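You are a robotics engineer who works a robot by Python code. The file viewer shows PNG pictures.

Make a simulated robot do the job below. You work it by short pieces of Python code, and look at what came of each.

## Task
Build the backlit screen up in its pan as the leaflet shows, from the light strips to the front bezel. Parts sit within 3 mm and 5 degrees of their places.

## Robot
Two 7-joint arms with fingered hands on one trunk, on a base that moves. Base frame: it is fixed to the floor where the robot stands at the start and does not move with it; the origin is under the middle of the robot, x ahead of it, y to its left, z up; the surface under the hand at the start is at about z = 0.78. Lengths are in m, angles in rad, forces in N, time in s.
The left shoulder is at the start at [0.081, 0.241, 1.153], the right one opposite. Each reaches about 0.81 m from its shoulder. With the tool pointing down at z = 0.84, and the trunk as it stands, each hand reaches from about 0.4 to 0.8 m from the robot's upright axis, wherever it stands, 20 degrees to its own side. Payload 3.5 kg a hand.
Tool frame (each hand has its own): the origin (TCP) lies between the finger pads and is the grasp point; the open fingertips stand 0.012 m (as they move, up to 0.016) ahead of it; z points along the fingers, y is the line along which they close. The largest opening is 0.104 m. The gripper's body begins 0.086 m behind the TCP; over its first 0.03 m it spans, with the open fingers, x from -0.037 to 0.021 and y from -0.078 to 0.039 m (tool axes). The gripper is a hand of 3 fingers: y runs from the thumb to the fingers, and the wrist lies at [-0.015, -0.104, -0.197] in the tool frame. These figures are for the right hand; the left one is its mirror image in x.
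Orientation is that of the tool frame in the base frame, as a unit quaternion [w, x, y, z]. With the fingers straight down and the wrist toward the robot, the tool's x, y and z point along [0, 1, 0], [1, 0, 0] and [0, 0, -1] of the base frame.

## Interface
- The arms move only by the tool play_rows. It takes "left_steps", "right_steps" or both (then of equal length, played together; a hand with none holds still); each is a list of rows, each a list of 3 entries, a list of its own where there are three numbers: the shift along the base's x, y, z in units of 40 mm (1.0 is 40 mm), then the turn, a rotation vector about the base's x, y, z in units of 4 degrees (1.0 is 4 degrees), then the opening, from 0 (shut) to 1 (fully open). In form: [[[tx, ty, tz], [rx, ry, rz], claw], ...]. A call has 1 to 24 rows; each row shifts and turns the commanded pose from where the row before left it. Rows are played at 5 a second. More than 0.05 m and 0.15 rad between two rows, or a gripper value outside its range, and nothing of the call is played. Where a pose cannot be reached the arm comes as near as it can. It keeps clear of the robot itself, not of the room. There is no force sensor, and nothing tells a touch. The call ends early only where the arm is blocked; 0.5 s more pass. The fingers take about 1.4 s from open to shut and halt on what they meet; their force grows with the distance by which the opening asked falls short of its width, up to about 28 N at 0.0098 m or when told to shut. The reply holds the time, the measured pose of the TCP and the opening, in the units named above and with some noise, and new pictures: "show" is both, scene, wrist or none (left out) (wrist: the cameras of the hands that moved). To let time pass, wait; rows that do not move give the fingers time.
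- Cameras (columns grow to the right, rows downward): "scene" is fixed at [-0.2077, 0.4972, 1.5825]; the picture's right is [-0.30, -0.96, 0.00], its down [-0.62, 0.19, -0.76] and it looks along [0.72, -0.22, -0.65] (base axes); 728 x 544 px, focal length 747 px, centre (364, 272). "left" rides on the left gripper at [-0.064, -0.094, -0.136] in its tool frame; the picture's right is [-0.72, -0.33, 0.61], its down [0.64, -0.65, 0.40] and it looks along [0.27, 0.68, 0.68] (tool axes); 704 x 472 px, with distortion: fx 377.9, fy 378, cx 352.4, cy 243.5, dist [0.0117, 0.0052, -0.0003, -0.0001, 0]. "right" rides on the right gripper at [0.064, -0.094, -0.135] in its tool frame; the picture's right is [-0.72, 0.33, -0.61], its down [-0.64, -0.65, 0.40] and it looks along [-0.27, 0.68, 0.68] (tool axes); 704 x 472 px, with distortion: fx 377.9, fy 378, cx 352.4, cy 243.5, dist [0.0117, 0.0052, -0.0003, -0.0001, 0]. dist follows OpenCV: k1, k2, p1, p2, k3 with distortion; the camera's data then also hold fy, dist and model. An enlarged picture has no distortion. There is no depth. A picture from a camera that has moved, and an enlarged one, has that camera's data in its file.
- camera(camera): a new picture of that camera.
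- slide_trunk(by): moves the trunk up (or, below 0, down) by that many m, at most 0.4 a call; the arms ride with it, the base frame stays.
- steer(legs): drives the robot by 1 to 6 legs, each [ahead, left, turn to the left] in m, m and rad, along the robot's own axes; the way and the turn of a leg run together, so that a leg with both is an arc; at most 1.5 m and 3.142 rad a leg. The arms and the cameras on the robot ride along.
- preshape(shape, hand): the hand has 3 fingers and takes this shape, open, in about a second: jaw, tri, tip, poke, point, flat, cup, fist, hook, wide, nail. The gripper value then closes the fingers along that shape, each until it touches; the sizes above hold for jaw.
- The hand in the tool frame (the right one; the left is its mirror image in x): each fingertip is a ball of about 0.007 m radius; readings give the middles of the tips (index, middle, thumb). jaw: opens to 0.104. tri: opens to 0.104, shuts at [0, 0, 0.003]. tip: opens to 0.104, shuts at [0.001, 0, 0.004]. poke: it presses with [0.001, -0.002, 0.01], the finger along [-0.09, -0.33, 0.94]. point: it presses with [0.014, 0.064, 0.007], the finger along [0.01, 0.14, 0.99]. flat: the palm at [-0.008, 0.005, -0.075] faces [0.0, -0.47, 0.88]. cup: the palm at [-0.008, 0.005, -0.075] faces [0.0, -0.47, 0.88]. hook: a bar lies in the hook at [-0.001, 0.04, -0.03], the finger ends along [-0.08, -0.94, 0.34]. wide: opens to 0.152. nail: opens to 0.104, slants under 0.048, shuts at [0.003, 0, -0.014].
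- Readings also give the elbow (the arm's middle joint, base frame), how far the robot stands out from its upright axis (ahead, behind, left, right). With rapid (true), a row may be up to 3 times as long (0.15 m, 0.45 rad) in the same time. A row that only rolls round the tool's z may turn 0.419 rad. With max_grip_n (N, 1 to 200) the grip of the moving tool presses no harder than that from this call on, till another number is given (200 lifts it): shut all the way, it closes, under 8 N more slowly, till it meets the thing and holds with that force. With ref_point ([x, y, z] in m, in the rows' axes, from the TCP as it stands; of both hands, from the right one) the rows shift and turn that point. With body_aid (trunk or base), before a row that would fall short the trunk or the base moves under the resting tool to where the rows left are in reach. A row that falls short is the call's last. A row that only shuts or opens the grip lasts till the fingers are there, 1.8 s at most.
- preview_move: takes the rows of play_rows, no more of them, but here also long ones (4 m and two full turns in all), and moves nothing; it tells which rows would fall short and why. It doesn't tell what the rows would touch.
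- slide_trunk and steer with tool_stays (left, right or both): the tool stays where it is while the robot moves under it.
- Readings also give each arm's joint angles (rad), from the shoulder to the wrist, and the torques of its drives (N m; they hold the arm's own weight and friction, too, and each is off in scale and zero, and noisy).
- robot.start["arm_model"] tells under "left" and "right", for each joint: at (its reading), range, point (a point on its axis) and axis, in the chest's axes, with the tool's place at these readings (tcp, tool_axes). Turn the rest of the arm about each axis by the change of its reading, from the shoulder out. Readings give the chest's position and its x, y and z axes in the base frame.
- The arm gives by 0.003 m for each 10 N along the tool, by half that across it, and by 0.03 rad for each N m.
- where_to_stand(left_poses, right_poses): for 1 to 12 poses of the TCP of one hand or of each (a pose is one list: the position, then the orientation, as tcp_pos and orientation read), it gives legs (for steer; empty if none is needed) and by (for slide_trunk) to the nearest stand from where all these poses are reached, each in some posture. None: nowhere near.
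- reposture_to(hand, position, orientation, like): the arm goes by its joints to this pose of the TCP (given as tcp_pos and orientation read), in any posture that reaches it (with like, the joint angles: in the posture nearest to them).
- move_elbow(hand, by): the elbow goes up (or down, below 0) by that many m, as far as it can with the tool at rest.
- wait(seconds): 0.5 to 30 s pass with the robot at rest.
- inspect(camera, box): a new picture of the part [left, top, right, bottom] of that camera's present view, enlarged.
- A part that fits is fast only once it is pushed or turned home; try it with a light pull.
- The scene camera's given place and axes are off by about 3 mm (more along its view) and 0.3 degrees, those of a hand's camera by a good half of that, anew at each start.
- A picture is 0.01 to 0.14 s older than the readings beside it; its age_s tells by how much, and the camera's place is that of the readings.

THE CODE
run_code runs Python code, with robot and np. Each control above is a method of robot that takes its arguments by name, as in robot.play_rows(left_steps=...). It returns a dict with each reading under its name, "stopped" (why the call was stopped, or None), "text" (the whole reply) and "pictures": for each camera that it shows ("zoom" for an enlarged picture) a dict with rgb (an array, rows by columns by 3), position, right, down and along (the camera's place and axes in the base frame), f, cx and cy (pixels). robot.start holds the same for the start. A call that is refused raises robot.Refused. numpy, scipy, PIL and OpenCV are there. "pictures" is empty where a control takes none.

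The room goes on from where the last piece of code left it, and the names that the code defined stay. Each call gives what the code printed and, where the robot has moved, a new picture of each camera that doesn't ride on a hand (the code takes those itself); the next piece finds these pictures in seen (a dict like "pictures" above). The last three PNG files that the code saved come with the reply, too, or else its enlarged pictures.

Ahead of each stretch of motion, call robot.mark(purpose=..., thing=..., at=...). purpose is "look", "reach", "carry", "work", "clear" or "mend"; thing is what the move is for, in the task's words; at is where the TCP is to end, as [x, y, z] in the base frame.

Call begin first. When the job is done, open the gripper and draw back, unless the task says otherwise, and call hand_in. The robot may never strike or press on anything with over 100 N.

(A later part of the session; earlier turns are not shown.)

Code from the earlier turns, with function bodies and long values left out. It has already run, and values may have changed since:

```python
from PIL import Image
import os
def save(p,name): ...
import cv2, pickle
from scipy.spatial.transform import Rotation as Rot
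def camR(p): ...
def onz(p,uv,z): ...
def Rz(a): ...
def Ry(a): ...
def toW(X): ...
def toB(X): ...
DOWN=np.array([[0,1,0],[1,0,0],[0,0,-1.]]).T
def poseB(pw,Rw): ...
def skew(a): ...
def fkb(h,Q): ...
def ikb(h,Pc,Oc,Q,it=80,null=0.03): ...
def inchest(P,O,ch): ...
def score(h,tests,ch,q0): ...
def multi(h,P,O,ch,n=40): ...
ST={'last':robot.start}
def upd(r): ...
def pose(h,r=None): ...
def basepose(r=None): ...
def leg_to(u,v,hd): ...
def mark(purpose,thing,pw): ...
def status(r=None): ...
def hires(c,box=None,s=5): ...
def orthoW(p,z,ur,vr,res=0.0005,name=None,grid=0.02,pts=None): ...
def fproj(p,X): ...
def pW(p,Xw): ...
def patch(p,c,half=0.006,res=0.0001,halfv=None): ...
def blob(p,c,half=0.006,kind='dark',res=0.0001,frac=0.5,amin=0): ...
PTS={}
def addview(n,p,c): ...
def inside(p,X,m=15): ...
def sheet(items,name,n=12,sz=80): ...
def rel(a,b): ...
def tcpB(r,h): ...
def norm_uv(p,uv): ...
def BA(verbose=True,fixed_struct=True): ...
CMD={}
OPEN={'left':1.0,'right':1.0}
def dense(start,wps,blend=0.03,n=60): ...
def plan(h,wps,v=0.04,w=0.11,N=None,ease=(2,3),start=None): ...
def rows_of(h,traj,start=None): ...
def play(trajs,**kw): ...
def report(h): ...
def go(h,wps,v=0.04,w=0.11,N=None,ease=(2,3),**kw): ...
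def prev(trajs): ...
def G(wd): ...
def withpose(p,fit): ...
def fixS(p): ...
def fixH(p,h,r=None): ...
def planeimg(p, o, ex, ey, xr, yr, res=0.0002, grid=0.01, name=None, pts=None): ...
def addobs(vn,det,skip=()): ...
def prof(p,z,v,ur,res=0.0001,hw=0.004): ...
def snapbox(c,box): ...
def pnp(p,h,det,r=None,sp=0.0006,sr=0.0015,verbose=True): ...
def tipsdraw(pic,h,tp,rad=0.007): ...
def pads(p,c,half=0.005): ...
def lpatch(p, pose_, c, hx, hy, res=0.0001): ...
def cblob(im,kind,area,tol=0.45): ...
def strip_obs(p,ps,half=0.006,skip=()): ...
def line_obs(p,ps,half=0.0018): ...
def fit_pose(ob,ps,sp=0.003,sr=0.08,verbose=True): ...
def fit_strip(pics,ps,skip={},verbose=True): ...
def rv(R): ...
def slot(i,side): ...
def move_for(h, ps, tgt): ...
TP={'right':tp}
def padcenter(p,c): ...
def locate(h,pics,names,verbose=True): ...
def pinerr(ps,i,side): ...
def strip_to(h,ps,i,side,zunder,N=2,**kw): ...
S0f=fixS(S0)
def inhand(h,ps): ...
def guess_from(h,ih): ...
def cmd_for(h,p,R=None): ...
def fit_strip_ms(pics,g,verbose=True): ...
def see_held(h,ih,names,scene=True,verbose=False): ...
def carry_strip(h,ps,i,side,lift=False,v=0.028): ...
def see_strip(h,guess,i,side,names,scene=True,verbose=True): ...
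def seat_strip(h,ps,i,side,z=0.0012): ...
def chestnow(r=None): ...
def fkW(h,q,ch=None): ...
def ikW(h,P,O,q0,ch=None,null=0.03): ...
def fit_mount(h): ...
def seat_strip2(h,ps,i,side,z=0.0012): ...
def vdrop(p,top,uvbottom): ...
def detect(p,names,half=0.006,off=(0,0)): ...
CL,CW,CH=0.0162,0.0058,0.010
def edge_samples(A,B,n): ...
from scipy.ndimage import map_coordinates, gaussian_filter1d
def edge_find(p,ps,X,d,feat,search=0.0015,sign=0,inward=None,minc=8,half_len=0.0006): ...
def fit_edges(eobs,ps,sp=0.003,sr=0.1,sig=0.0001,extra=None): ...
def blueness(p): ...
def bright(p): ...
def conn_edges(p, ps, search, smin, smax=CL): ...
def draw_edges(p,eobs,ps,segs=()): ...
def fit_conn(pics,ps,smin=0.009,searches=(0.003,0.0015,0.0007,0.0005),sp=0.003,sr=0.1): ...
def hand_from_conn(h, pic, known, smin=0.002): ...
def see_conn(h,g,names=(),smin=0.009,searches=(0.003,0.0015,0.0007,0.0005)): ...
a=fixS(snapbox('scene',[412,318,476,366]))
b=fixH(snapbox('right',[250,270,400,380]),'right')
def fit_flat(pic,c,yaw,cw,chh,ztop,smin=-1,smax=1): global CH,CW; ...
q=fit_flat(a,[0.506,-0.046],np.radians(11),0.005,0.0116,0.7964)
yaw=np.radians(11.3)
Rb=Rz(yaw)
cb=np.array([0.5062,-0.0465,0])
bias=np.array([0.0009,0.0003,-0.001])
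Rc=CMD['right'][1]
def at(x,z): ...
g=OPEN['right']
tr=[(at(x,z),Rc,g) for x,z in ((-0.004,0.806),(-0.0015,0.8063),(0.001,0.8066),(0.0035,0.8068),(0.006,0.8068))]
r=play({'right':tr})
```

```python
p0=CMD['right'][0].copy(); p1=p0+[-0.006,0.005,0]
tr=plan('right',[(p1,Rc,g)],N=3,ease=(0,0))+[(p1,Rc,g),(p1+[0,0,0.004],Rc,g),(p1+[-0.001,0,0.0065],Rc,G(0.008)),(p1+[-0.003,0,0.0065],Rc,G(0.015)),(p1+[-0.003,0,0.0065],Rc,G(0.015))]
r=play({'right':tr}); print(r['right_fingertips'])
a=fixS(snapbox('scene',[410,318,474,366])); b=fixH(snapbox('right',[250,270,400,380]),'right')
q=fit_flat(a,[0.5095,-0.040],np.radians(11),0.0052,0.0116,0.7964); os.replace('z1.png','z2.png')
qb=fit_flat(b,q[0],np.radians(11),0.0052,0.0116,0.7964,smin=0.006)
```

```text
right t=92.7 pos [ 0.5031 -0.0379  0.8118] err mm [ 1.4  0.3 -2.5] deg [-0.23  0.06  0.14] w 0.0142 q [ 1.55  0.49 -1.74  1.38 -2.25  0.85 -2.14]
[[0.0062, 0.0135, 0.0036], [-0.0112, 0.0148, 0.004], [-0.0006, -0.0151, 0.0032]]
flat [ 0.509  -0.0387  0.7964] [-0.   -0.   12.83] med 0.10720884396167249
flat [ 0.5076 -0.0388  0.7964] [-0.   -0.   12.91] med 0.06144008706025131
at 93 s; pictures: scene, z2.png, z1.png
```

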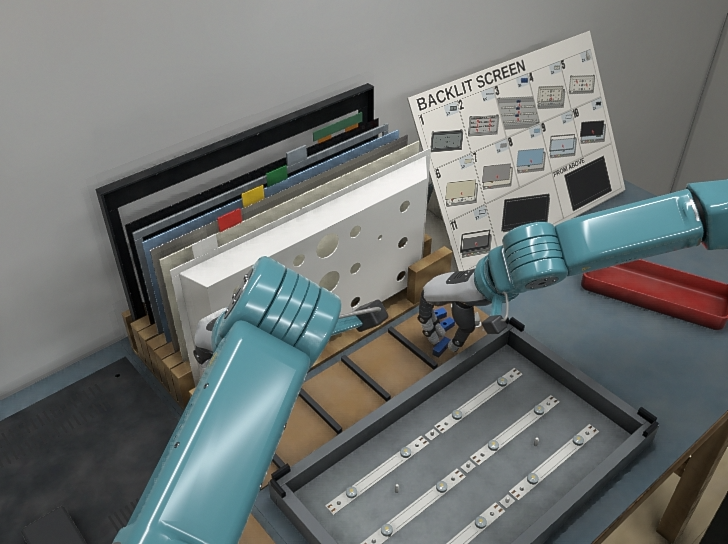

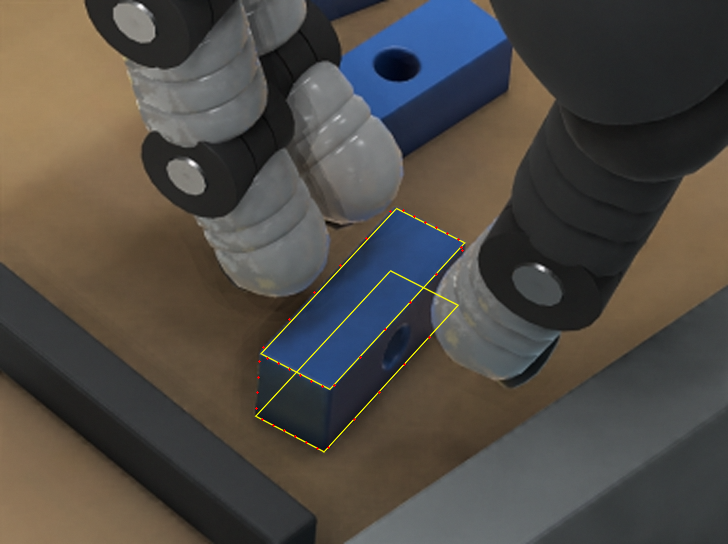

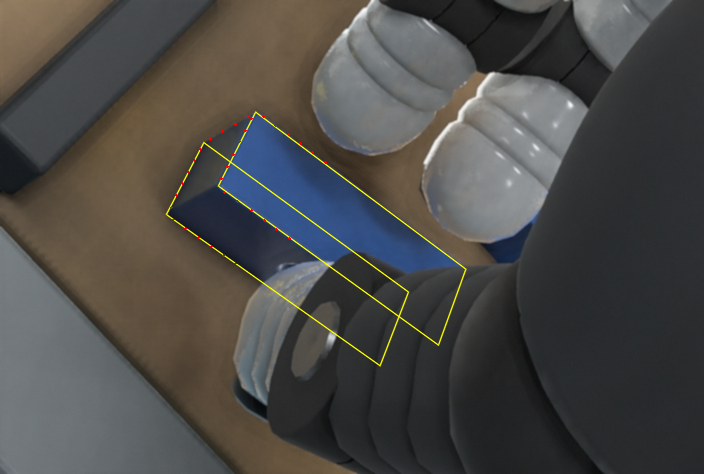

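```python
Rb=Rz(np.radians(12.5)); p0=CMD['right'][0].copy(); g=OPEN['right']
def rel(x,z): return p0+Rb@np.array([x,0.0012,0])+[0,0,z]
tr=[(rel(x,z),Rc,g) for x,z in ((-0.0033,-0.001),(-0.0033,-0.004),(-0.0033,-0.0064),(-0.0033,-0.0066),(-0.0013,-0.0068),(0.001,-0.0071),(0.0033,-0.0075),(0.0056,-0.008),(0.008,-0.0084))]
r=play({'right':tr}); print(r['right_fingertips'])
save(snapbox('scene',[406,314,470,362]),'z1.png'); save(snapbox('right',[250,270,400,380]),'z2.png')
```

```text
right t=95.0 pos [ 0.5105 -0.0359  0.8043] err mm [ 1.3 -0.7 -1.6] deg [-0.23  0.06  0.14] w 0.0154 q [ 1.53  0.46 -1.74  1.32 -2.24  0.82 -2.16]
[[0.0054, 0.0153, 0.0042], [-0.0103, 0.0176, 0.0055], [-0.0006, -0.0151, 0.0032]]
at 95 s; pictures: scene, z1.png, z2.png
```

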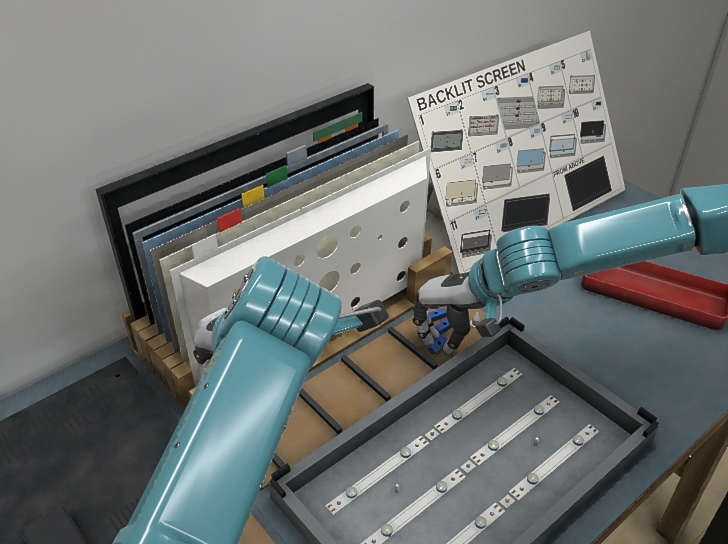

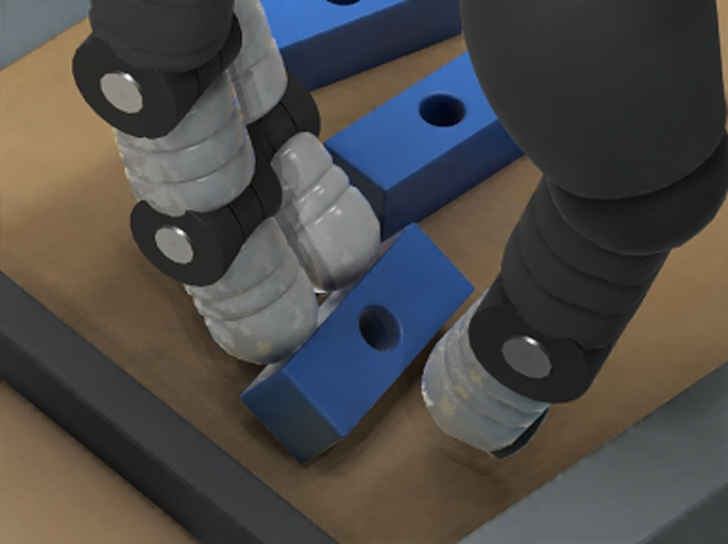

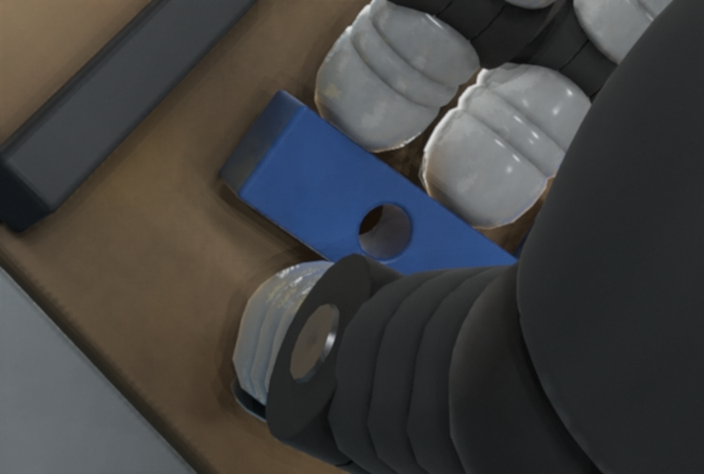

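```python
tr=[(rel(x,z),Rc,g) for x,z in ((0.0105,-0.0086),(0.013,-0.0086),(0.015,-0.0086))]
r=play({'right':tr}); print(r['right_fingertips'])
a=fixS(snapbox('scene',[402,312,466,360])); b=fixH(snapbox('right',[250,270,400,380]),'right')
save(a,'z3.png')
q=fit_flat(a,[0.519,-0.037],np.radians(12),0.0058,0.0102,0.7948); os.replace('z1.png','z2.png')
qb=fit_flat(b,q[0],np.radians(12),0.0058,0.0102,0.7948,smin=0.006)
```

```text
right t=96.0 pos [ 0.5165 -0.0345  0.8045] err mm [ 0.4 -0.7 -1.2] deg [-0.23  0.06  0.14] w 0.0152 q [ 1.53  0.44 -1.74  1.28 -2.22  0.81 -2.19]
[[0.0064, 0.0138, 0.0038], [-0.0116, 0.0143, 0.0035], [-0.0006, -0.0151, 0.0032]]
flat [ 0.5179 -0.0378  0.7948] [-0.   0.  16.8] med 0.2228329962219478
flat [ 0.5178 -0.0379  0.7948] [-0.    0.   13.89] med 0.024211667399128715
at 96 s; pictures: scene, z3.png, z2.png, z1.png
```

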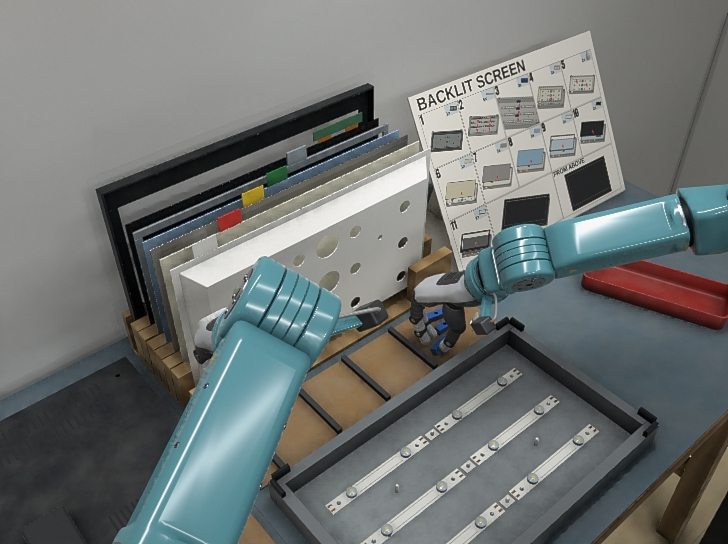

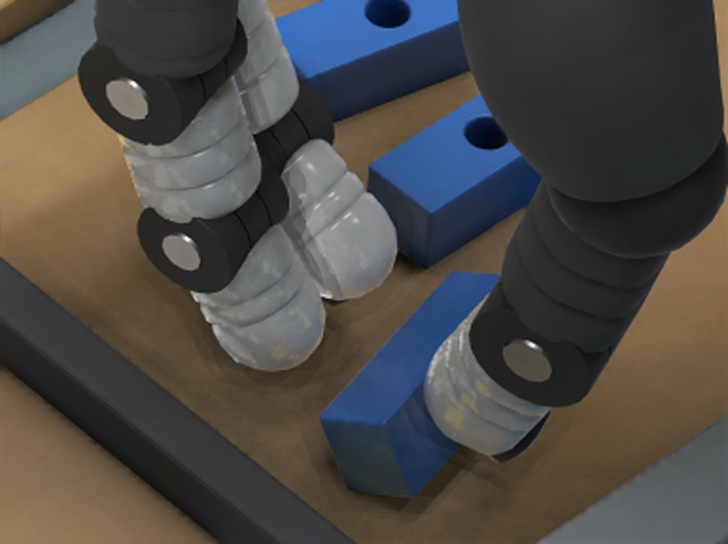

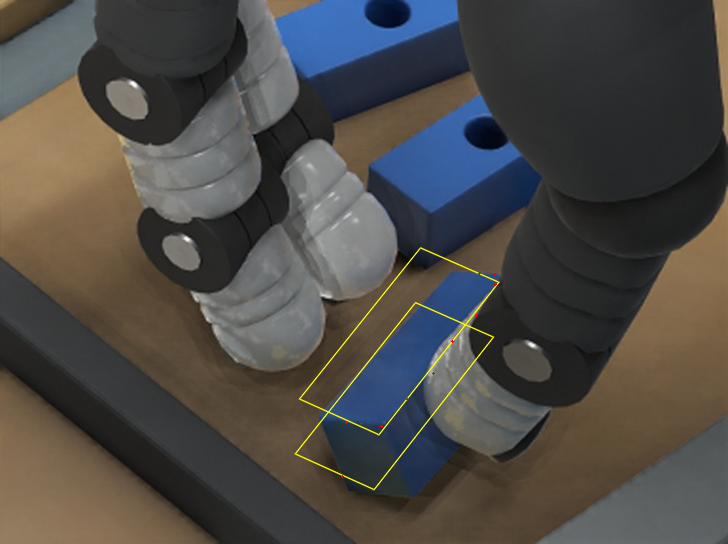

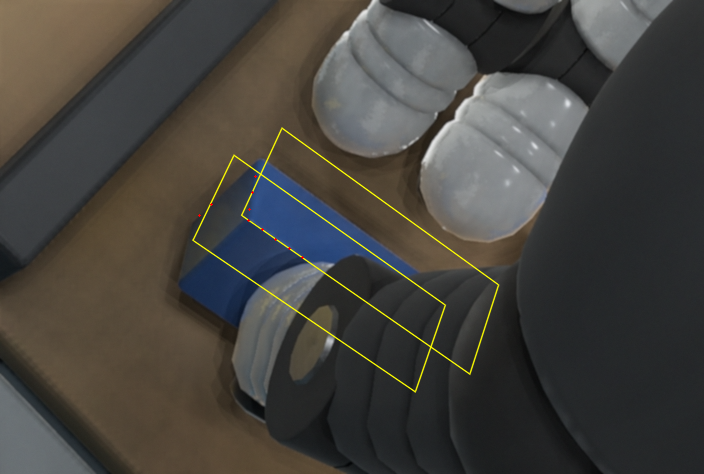

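```python
CW,CH=0.0052,0.0116
piv=toW(onz(a,(350,490),0.7848)); print(piv)
best=None
for tilt in (15,22,30):
    R_=Rz(np.radians(13))@Ry(np.radians(tilt)); g0=(piv-R_@np.array([CW,CL,-CH]),R_)
    ps=fit_conn([a,b],g0,smin=0.004,searches=(0.0015,0.001,0.0007,0.0005))
seg=[([k*CW,-CL,z],[k*CW,CL,z]) for k in (1,-1) for z in (0,-CH)]+[([-CW,k*CL,z],[CW,k*CL,z]) for k in (1,-1) for z in (0,-CH)]
Image.fromarray(draw_edges(a,ST['eo'],ps,seg)).save('z2.png'); Image.fromarray(draw_edges(b,ST['eo'],ps,seg)).save('z1.png')
print(Rot.from_matrix(ps[1]).as_euler('ZYX',degrees=True))
tp=pose('right')
for nm_,X in (('pivot',[CW,0,-CH]),('far top',[CW,0,0]),('near top',[-CW,0,0]),('near bottom',[-CW,0,-CH])):
    Xw=ps[0]+ps[1]@np.array(X); print(nm_,Xw,tp[1].T@(Xw-tp[0]))
```

```text
[ 0.5094 -0.0214  0.7848]
conn [ 0.5151 -0.0381  0.7957] [-3.66 25.02 14.18] n 63 med res mm 0.056
conn [ 0.5151 -0.0381  0.7957] [-3.66 25.02 14.18] n 63 med res mm 0.055
conn [ 0.5151 -0.0381  0.7957] [-3.66 25.02 14.18] n 63 med res mm 0.055
[14.2967 25.2157 -0.5254]
pivot [ 0.5149 -0.0382  0.783 ] [-0.0034 -0.0023  0.0215]
far top [ 0.5196 -0.0369  0.7935] [-0.003   0.0027  0.011 ]
near top [ 0.5105 -0.0392  0.7979] [-0.0036 -0.0067  0.0066]
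near bottom [ 0.5058 -0.0406  0.7874] [-0.004  -0.0117  0.0171]
at 96 s; pictures: z2.png, z1.png
```

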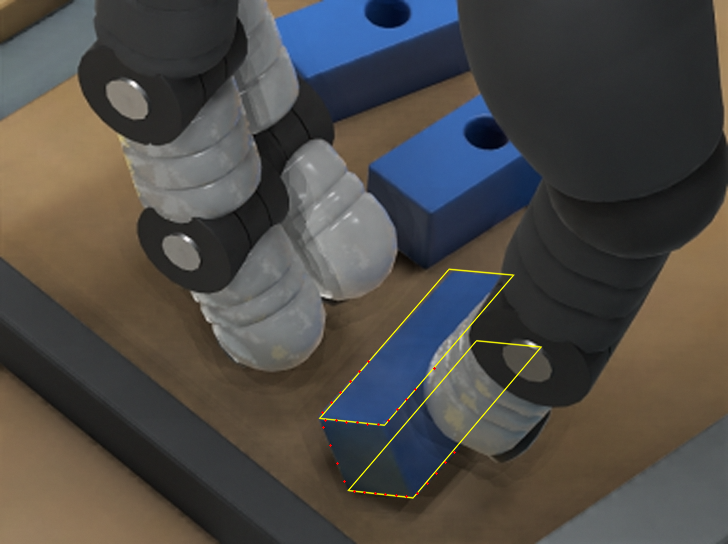

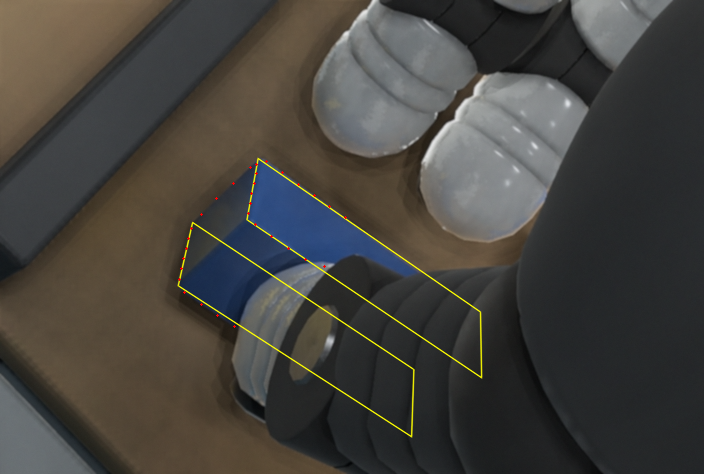

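```python
CW,CH=0.0058,0.0104
tr=[(rel(x,z),Rc,g) for x,z in ((0.017,-0.0083),(0.019,-0.008),(0.021,-0.0077),(0.023,-0.0074))]
r=play({'right':tr}); print(r['right_fingertips'])
a=fixS(snapbox('scene',[402,312,466,360])); b=fixH(snapbox('right',[250,270,400,380]),'right')
save(a,'z2.png'); save(b,'z1.png')
```

```text
right t=97.2 pos [ 0.5246 -0.0301  0.8056] err mm [ 0.7  1.9 -1.3] deg [-0.23  0.06  0.14] w 0.0152 q [ 1.53  0.41 -1.74  1.22 -2.2   0.8  -2.22]
[[0.0064, 0.0138, 0.0038], [-0.0116, 0.0143, 0.0035], [-0.0006, -0.0151, 0.0032]]
at 97 s; pictures: scene, z2.png, z1.png
```

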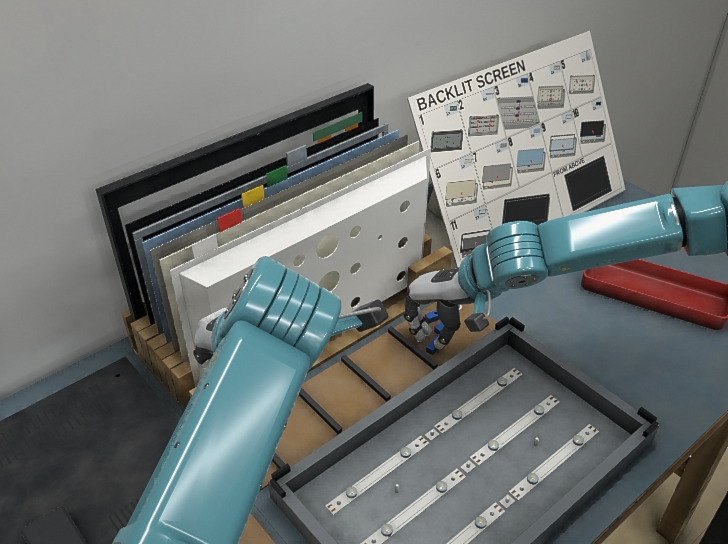

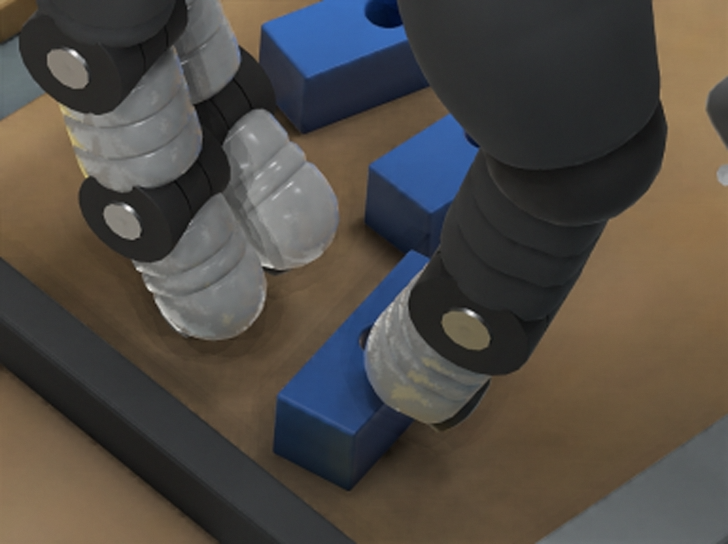

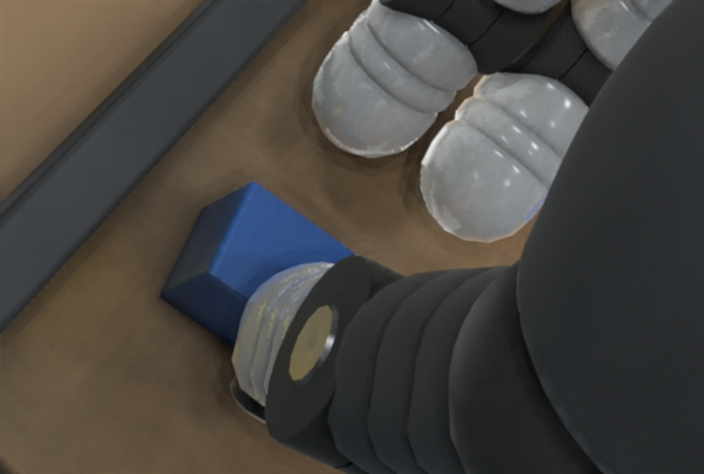

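```python
q=fit_flat(a,[0.519,-0.0365],np.radians(14),CW,CH,0.7948,smin=0.004); os.replace('z1.png','z3.png')
yaw=np.arctan2(q[1][1,0],q[1][0,0]); print(np.degrees(yaw))
bias=np.array([0.0009,0.0002,-0.0013])
gp=q[0]+Rz(yaw)@np.array([0.0008,0.002,0]); gp[2]=0.7968; Rc=Rz(yaw)@DOWN; pc=gp-bias; print(gp,pc)
mark('reach','connector',gp)
p0=CMD['right'][0]
tr=[(np.array([pc[0],pc[1],p0[2]+0.0005]),Rc,g),(pc+[0,0,0.005],Rc,g),(pc+[0,0,0.0015],Rc,g),(pc,Rc,g),(pc,Rc,g)]
r=play({'right':tr}); print(r['right_fingertips'])
save(snapbox('scene',[402,312,466,360]),'z2.png'); save(snapbox('right',[250,270,400,380]),'z1.png')
```

```text
flat [ 0.519  -0.0358  0.7948] [-0.    0.   13.31] med 0.08326330264383729
13.310061482087766
[ 0.5194 -0.0337  0.7968] [ 0.5185 -0.0339  0.7981]
right t=98.3 pos [ 0.5194 -0.0346  0.796 ] err mm [ 1.  -0.7 -2.1] deg [0.01 0.16 0.14] w 0.0152 q [ 1.52  0.43 -1.74  1.24 -2.19  0.76 -2.26]
[[0.0064, 0.0138, 0.0038], [-0.0116, 0.0143, 0.0035], [-0.0006, -0.0151, 0.0032]]
at 98 s; pictures: scene, z3.png, z2.png, z1.png
```

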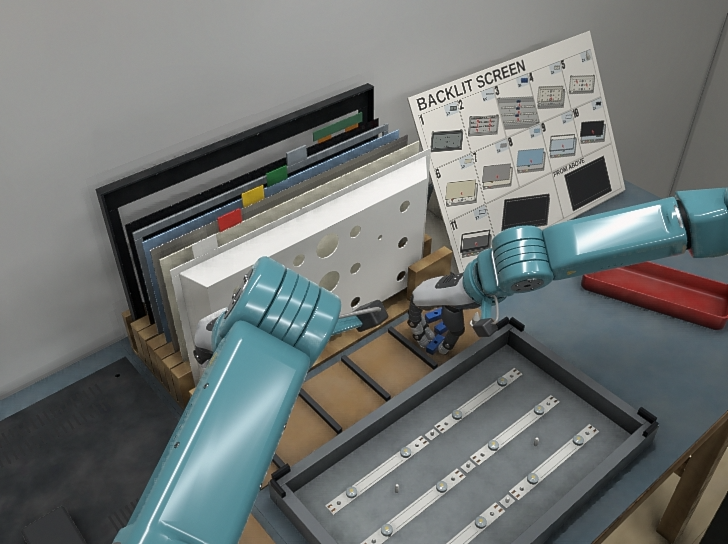

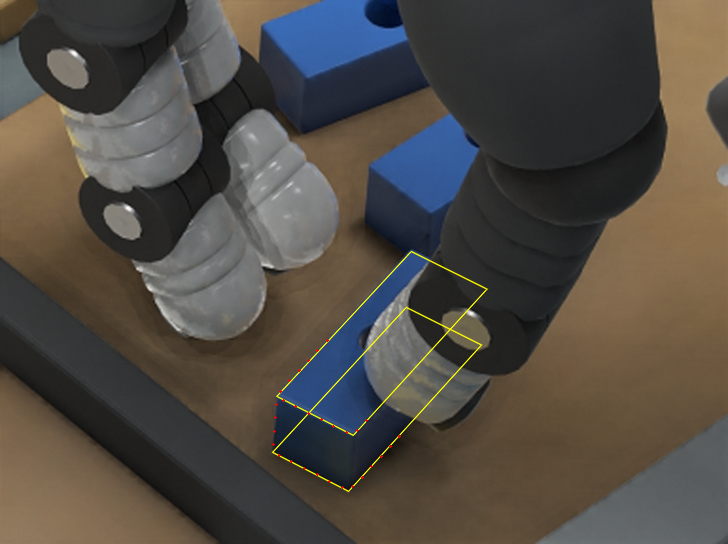

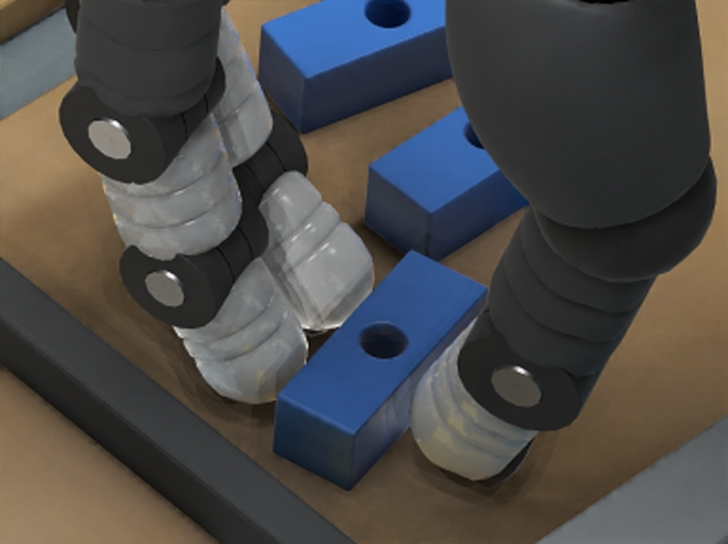

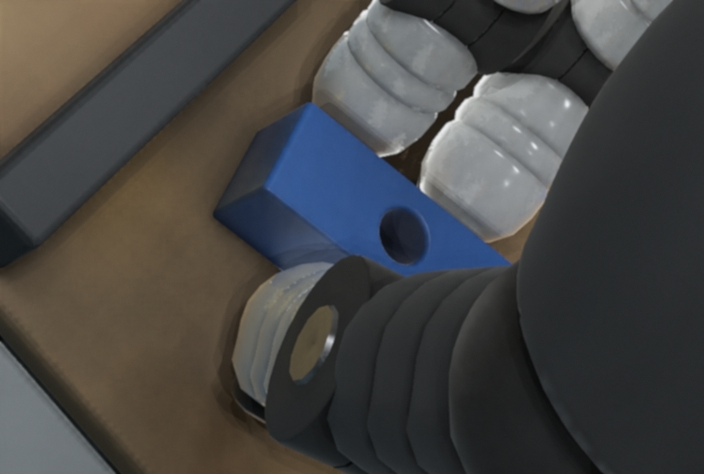

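```python
pc,Rc=CMD['right']
r=play({'right':[(pc,Rc,0.0)]},max_grip_n=6); print(r['right_fingertips'])
def conn_hole(p,ps):
    c=np.array([0,0,0.]); im=lpatch(p,ps,c,0.005,0.005).astype(np.float32)
    g=cv2.GaussianBlur(im[...,2],(0,0),1.2); gy,gx=np.gradient(g); best=None
    ang=np.linspace(0,2*np.pi,48,endpoint=False); cs,sn=np.cos(ang),np.sin(ang)
    for dy in np.arange(-16,16.1,0.5):
        for dx in np.arange(-16,16.1,0.5):
            yy,xx=50+dy+30.3*sn,50+dx+30.3*cs
            v=map_coordinates(gy,[yy,xx],order=1)*sn+map_coordinates(gx,[yy,xx],order=1)*cs; sc=np.sqrt(np.maximum(v,0)).mean()
            if best is None or sc>best[0]: best=(sc,dy,dx,(v>1).mean())
    return np.array([-best[1]*1e-4,-best[2]*1e-4,0]),best[0],best[3]
def see_conn(h,g,names=(),smin=0.007,searches=(0.002,0.001,0.0007,0.0005),sr=0.04):
    box=[240,250,420,380]
    raw=snapbox(h,box); pics=[fixH(raw,h)]; TP[h]=pose(h)
    if names:
        tp,pics=locate(h,[raw,snapbox(h,[0,100,480,472])],names)
    uv=np.clip(pW(S0f,g[0]),[36,27],[728-36,544-27]); s_=fixS(snapbox('scene',[uv[0]-36,uv[1]-27,uv[0]+36,uv[1]+27]))
    use=[pics[0],s_]; ps=g
    for k,sr_ in enumerate(searches):
        eo=[o for p in use for o in conn_edges(p,ps,sr_,smin)]; holes=[]
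        if k>=1:
            for p in use:
                c,sc,fr=conn_hole(p,ps)
                if fr>0.55:
                    uvh=pW(p,ps[0]+ps[1]@c); kk=p['f']/(camR(p)[2]@(toB(ps[0])-p['position'])); holes.append(round(fr,2))
                    eo+=[(p,np.zeros(3),uvh,np.array(n_),kk,0) for n_ in ((1.,0),(0,1.))]*5
        ps,res=fit_edges(eo,ps,0.003,sr)
    ih=inhand(h,ps); print('conn',ps[0],rv(ps[1]),'holes',holes,'med res',round(float(np.median(np.abs(res))*1e3),3),'\n in hand',ih[0],rv(ih[1]@DOWN),ST['last'][h+'_fingertips'])
    seg=[([k*CW,-CL,z],[k*CW,CL,z]) for k in (1,-1) for z in (0,-CH)]+[([-CW,k*CL,z],[CW,k*CL,z]) for k in (1,-1) for z in (0,-CH)]
    Image.fromarray(draw_edges(use[0],eo,ps,seg)).save('z1.png'); Image.fromarray(draw_edges(s_,eo,ps,seg)).save('z2.png'); ST['use']=use
    return ps,ih
ps,ih=see_conn('right',(q[0],Rz(yaw)))
```

```text
right t=99.4 pos [ 0.5193 -0.0346  0.7961] err mm [ 0.9 -0.7 -2. ] deg [0.01 0.16 0.14] w 0.008 q [ 1.52  0.43 -1.74  1.24 -2.19  0.76 -2.26]
[[0.0056, 0.011, 0.0041], [-0.0103, 0.011, 0.0038], [-0.0001, -0.012, 0.0031]]
conn [ 0.5189 -0.0368  0.7938] [-1.03  2.21 12.58] holes [np.float64(1.0)] med res 0.092 
 in hand [-0.002  -0.0009  0.0023] [ 2.15 -0.81  0.88] [[0.0056, 0.011, 0.0041], [-0.0103, 0.011, 0.0038], [-0.0001, -0.012, 0.0031]]
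at 99 s; pictures: scene, z1.png, z2.png
```

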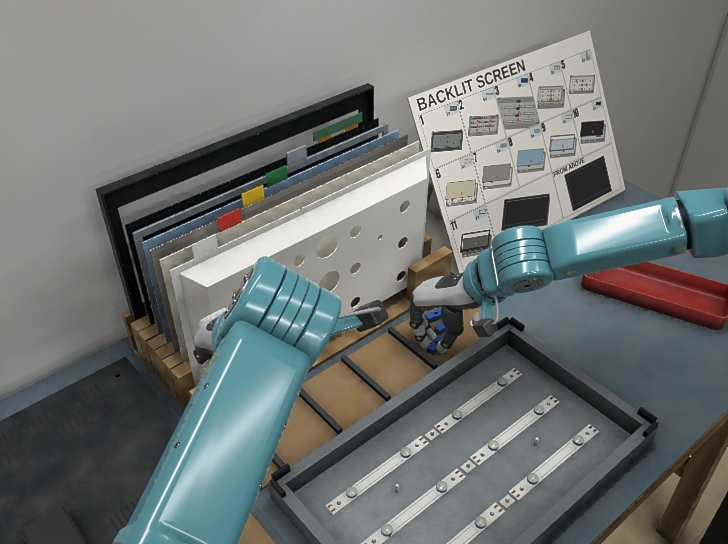

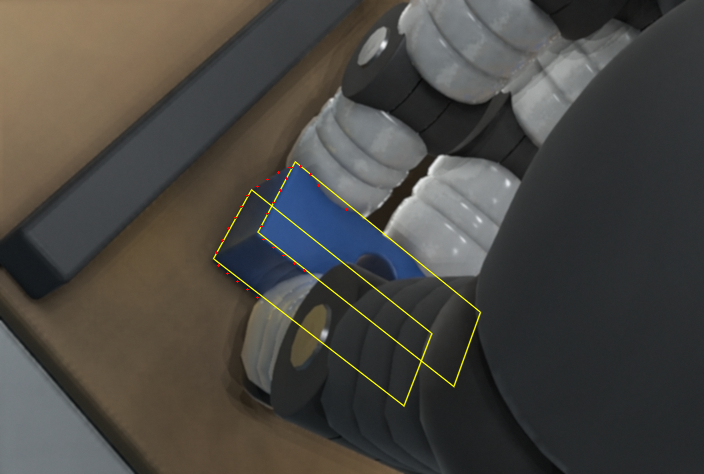

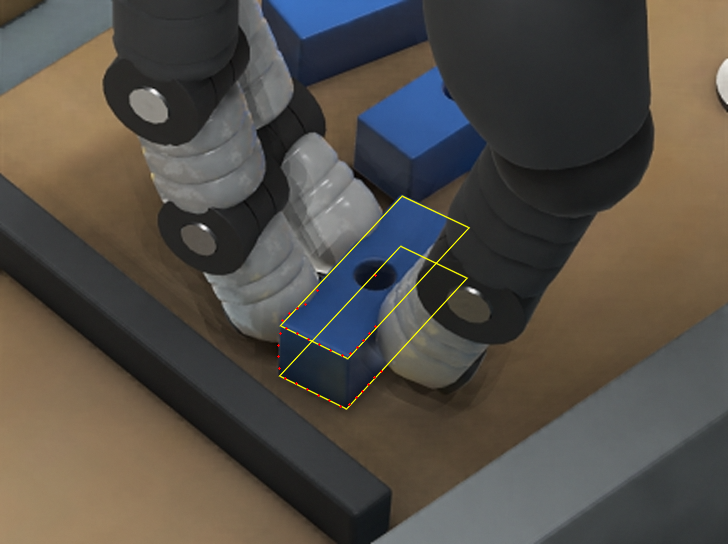

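```python
CPIN=0.7915; PADZ=0.7854
def ctarget(i,zbottom): return (np.array([PTS['q%d'%i][0],PTS['q%d'%i][1],zbottom+CH]),Rz(np.radians(-0.08)))
def cerr(ps,i):
    X=ps[0]+ps[1]@np.array([0,0,-CH]); print('  bottom of hole vs pin du,dv mm',np.round((X-PTS['q%d'%i])[:2]*1e3,2),'over pin top',round((X[2]-CPIN)*1e3,2),'over pad',round((X[2]-PADZ)*1e3,2),'deg',rv(ps[1]))
def carry_conn(h,ps,i):
    tgt=ctarget(i,CPIN+0.003); pc,Rc=move_for(h,ps,tgt); p0,R0_=CMD[h]; zc=p0[2]+0.046
    go(h,[([p0[0],p0[1],zc],R0_,0,0.015),([pc[0]+0.003,pc[1],zc],Rc,0,0.02),(pc,Rc,0)],v=0.028,ease=(3,3)); return tgt
mark('carry','connector',[0.408,0.081,0.798])
tgt=carry_conn('right',(np.array([0.5187,-0.0362,0.7948]),Rz(np.radians(12.8))),2) if TP.__setitem__('right',(np.array([0.5191,-0.034,0.7971]),TP['right'][1])) is None else None
nmC=['lL0','lL1','lL2','lL1o','lL2o','q1','q0','lR1','k0']
ps,ih=see_conn('right',tgt,['lL0','lL1','lL2','lL1o','lL2o','q1','q0']); cerr(ps,2)
```

```text
right t=102.2 pos [0.4082 0.0814 0.8075] err mm [ 0.   0.4 -0.7] deg [-0.16  0.03  0.34] w 0.0081 q [ 1.52  0.25 -1.78  1.63 -2.48  1.27 -1.55]
pnp {'lL2': 0.14, 'lL1': 0.06, 'lL2o': 0.02} 
  tcp [0.4081 0.0808 0.8077] vs reading mm [-0.06 -0.58  0.17] vs cmd mm [-0.05 -0.15 -0.53] rot vs cmd deg [-0.17  0.01  0.18]
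conn [0.4059 0.0792 0.8059] [ 0.88  2.5  -0.48] holes [np.float64(1.0)] med res 0.077 
 in hand [-0.0016 -0.0022  0.0018] [2.48 1.06 1.08] [[0.0058, 0.0101, 0.0036], [-0.0109, 0.0103, 0.004], [0.0005, -0.013, 0.0032]]
  bottom of hole vs pin du,dv mm [-2.48  0.52] over pin top 3.98 over pad 10.08 deg [ 0.88  2.5  -0.48]
at 102 s; pictures: scene, z1.png, z2.png
```

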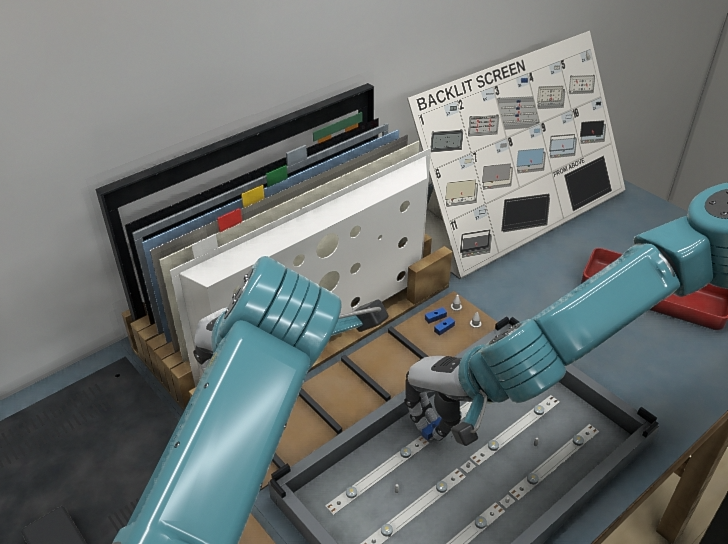

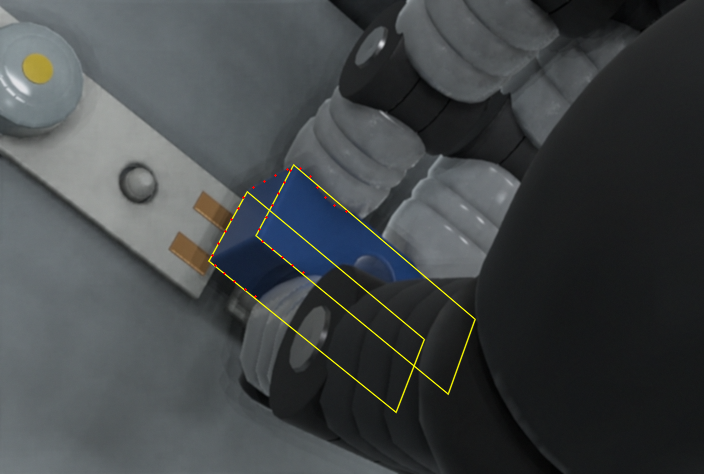

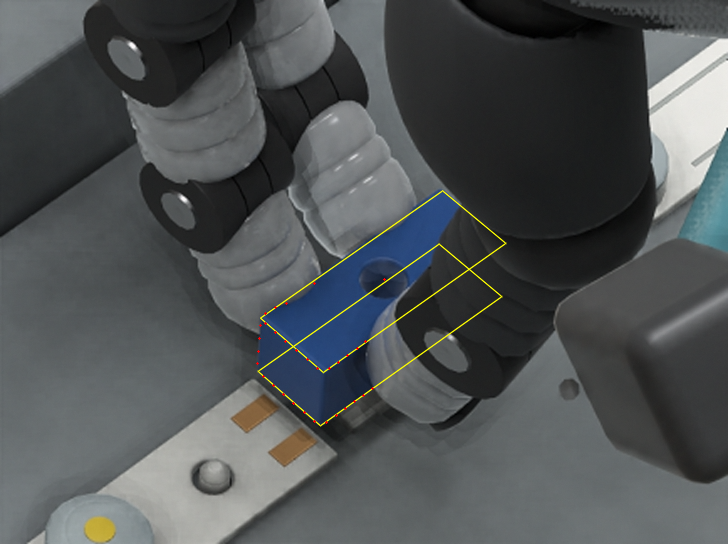

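```python
def conn_to(h,ps,i,zb,N=2):
    tgt=ctarget(i,zb); pc,Rc=move_for(h,ps,tgt); go(h,[(pc,Rc,OPEN[h])],N=N,ease=(0,1)); return tgt
nmC=['lL0','lL1','lL2','lL1o','lL2o']
tgt=conn_to('right',ps,2,CPIN+0.0012)
ps,ih=see_conn('right',tgt,nmC+['q1','q0']); cerr(ps,2)
```

```text
right t=103.0 pos [0.4112 0.0799 0.8033] err mm [ 1.  -0.7 -2.2] deg [ 0.09  0.18 -0.22] w 0.0081 q [ 1.51  0.24 -1.8   1.63 -2.54  1.28 -1.52]
pnp {'lL2': 0.17, 'lL1': 0.04, 'lL2o': 0.02} 
  tcp [0.4109 0.0807 0.805 ] vs reading mm [-0.3   0.77  1.71] vs cmd mm [ 0.73  0.04 -0.49] rot vs cmd deg [ 0.08  0.16 -0.23]
conn [0.4087 0.0791 0.8034] [ 0.14  0.19 -0.29] holes [np.float64(0.98)] med res 0.068 
 in hand [-0.0015 -0.0023  0.0015] [2.53 0.95 0.88] [[0.0058, 0.0101, 0.0036], [-0.0109, 0.0103, 0.004], [0.0005, -0.013, 0.0032]]
  bottom of hole vs pin du,dv mm [0.67 0.34] over pin top 1.5 over pad 7.6 deg [ 0.14  0.19 -0.29]
at 103 s; pictures: scene, z1.png, z2.png
```

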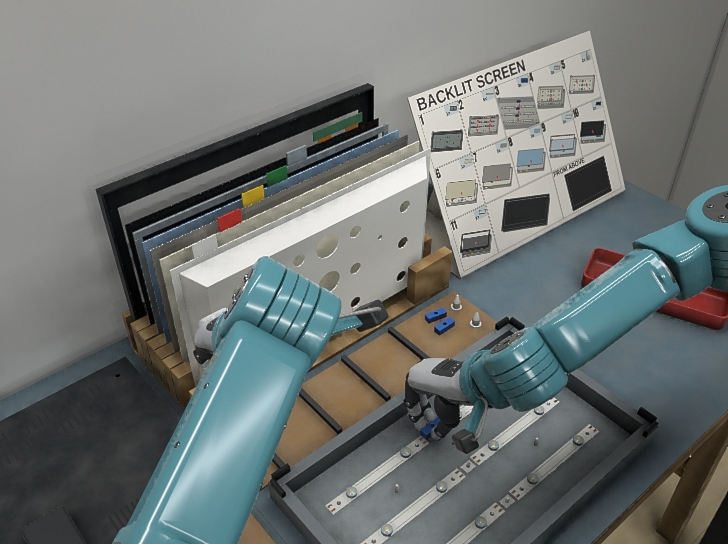

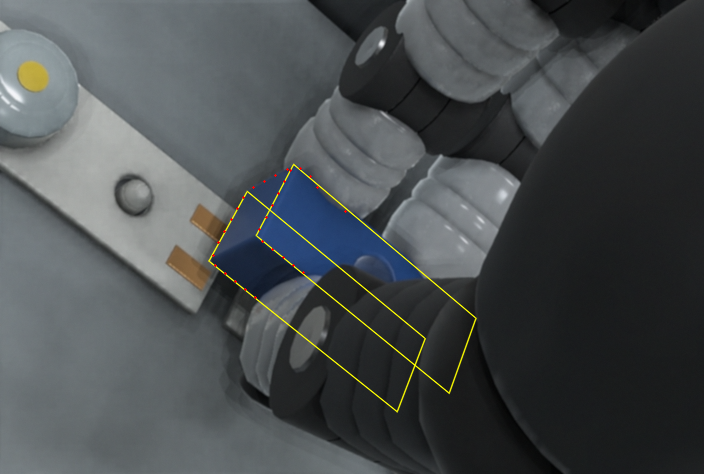

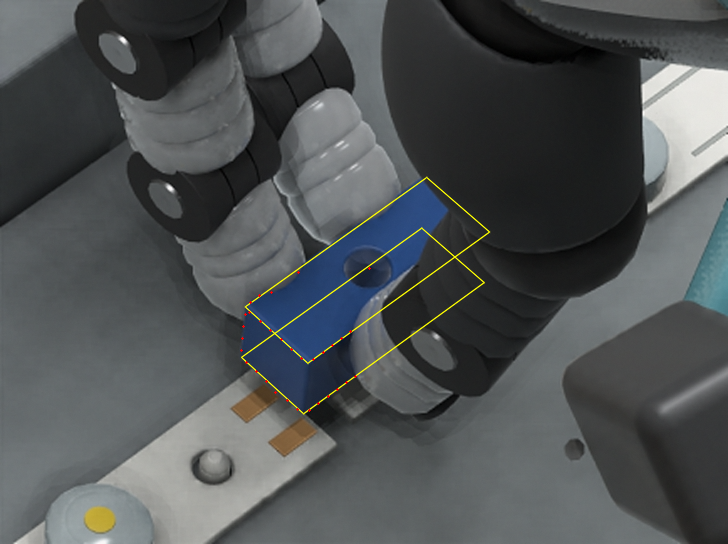

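```python
def seat_conn(h,ps,i,z=-0.0003):
    a=move_for(h,ps,ctarget(i,min(ps[0][2]-CH,CPIN+0.001))); t2=ctarget(i,PADZ+z); b=move_for(h,ps,t2)
    play({h:[(a[0],a[1],0.),(0.65*a[0]+0.35*b[0],b[1],0.),(0.3*a[0]+0.7*b[0],b[1],0.),(b[0],b[1],0.)]}); return t2
tgt=seat_conn('right',ps,2)
ps,ih=see_conn('right',ctarget(2,PADZ),nmC+['q1','q0']); cerr(ps,2)
```

```text
right t=104.2 pos [0.4102 0.0808 0.7976] err mm [0.8 0.4 0. ] deg [-0.03 -0.07  0.24] w 0.0082 q [ 1.5   0.24 -1.82  1.62 -2.56  1.27 -1.51]
pnp {'lL2': 0.16, 'lL1': 0.07} 
  tcp [0.41   0.081  0.7981] vs reading mm [-0.22  0.21  0.45] vs cmd mm [0.57 0.62 0.45] rot vs cmd deg [-0.03 -0.09  0.06]
conn [0.4077 0.0791 0.797 ] [-0.21  0.95  0.16] holes [np.float64(1.0)] med res 0.079 
 in hand [-0.0018 -0.0024  0.0009] [3.74 0.86 0.92] [[0.0058, 0.0101, 0.0036], [-0.0109, 0.0103, 0.004], [0.0005, -0.013, 0.0032]]
  bottom of hole vs pin du,dv mm [-0.46  0.29] over pin top -4.86 over pad 1.24 deg [-0.21  0.95  0.16]
at 104 s; pictures: scene, z1.png, z2.png
```

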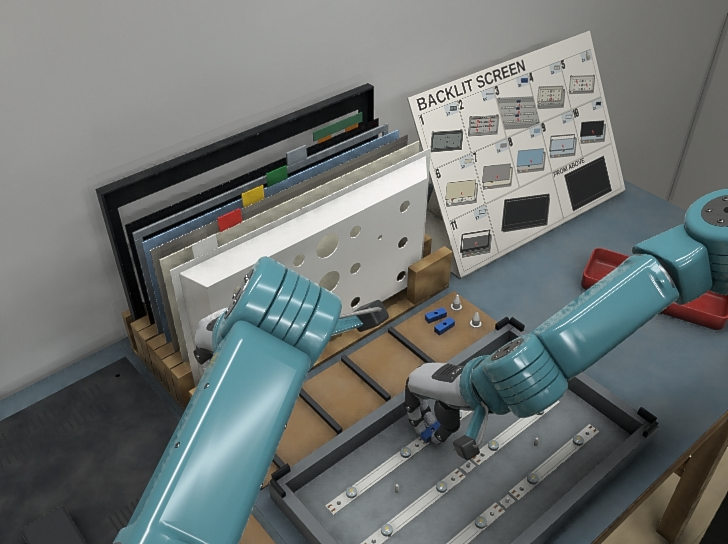

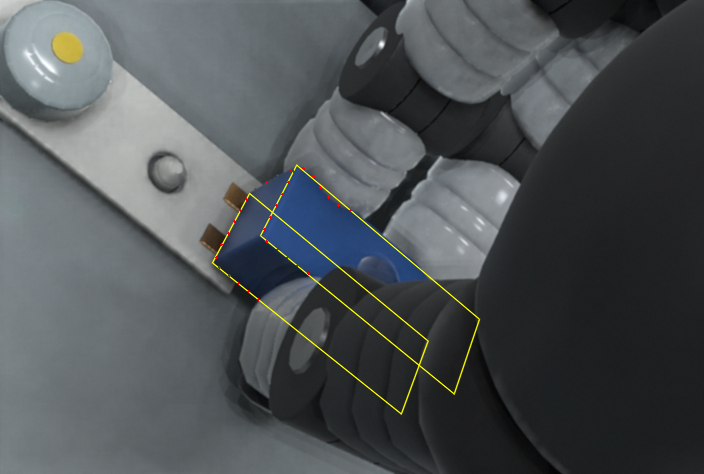

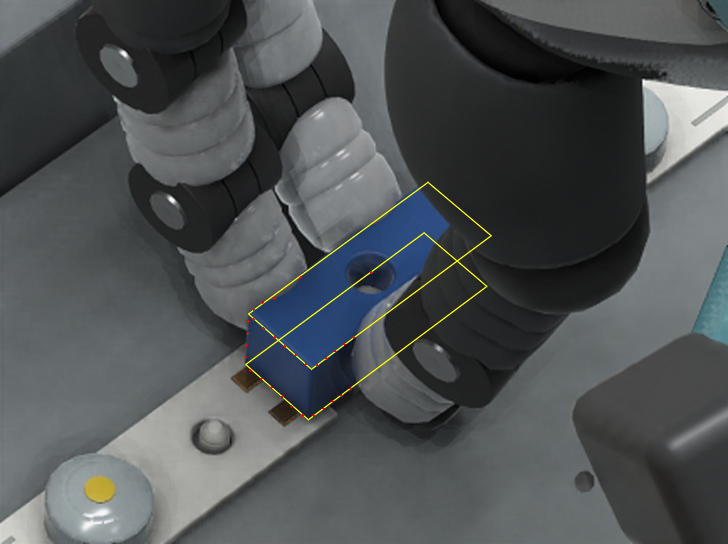

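```python
p0,Rc=CMD['right']
mark('clear','connector',[0.41,0.081,0.845])
r=play({'right':[(p0,Rc,G(0.016))]})
mark('reach','connector',[0.536,-0.0705,0.797])
tgt=np.array([0.5362,-0.0705,0.812])-bias
r=go('right',[([p0[0],p0[1],0.848],Rc,G(0.016),0.02),([tgt[0]-0.004,tgt[1],0.85],DOWN,G(0.014),0.02),(tgt,DOWN,G(0.014))],v=0.035)
a=fixS(snapbox('scene',[405,285,485,345])); b=fixH(snapbox('right',[240,250,420,380]),'right'); print(r['right_fingertips'])
q=fit_flat(a,PTS['bM'],0,CW,CH,0.7948,smin=0.003); os.replace('z1.png','z2.png')
qb=fit_flat(b,q[0],0,CW,CH,0.7948,smin=0.003)
uv=pW(S0f,ctarget(2,PADZ)[0]); c_=fixS(snapbox('scene',[uv[0]-36,uv[1]-27,uv[0]+36,uv[1]+27])); os.replace('z1.png','z3.png')
qq=fit_flat(c_,ctarget(2,PADZ)[0],0,CW,CH,PADZ+CH)
```

```text
right t=105.4 pos [0.4117 0.0798 0.7964] err mm [ 2.2 -0.5 -1.2] deg [-0.03 -0.07  0.24] w 0.0166 q [ 1.5   0.24 -1.82  1.62 -2.56  1.27 -1.51]
right t=108.1 pos [ 0.5388 -0.0726  0.8108] err mm [ 3.5 -1.9 -2.5] deg [0.1  0.06 0.04] w 0.0133 q [ 1.55  0.44 -1.75  1.2  -2.22  0.86 -2.07]
[[0.0058, 0.0142, 0.0039], [-0.0116, 0.0144, 0.0042], [0.0002, -0.0151, 0.0032]]
flat [ 0.5376 -0.0732  0.7948] [-0.   -0.    0.05] med 0.044459941987730824
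flat [ 0.5379 -0.073   0.7948] [-0.   -0.    0.05] med 0.05818552725650635
flat [0.4084 0.0784 0.7958] [-0.    0.    0.76] med 0.06424915975549468
at 108 s; pictures: scene, z2.png, z3.png, z1.png
```

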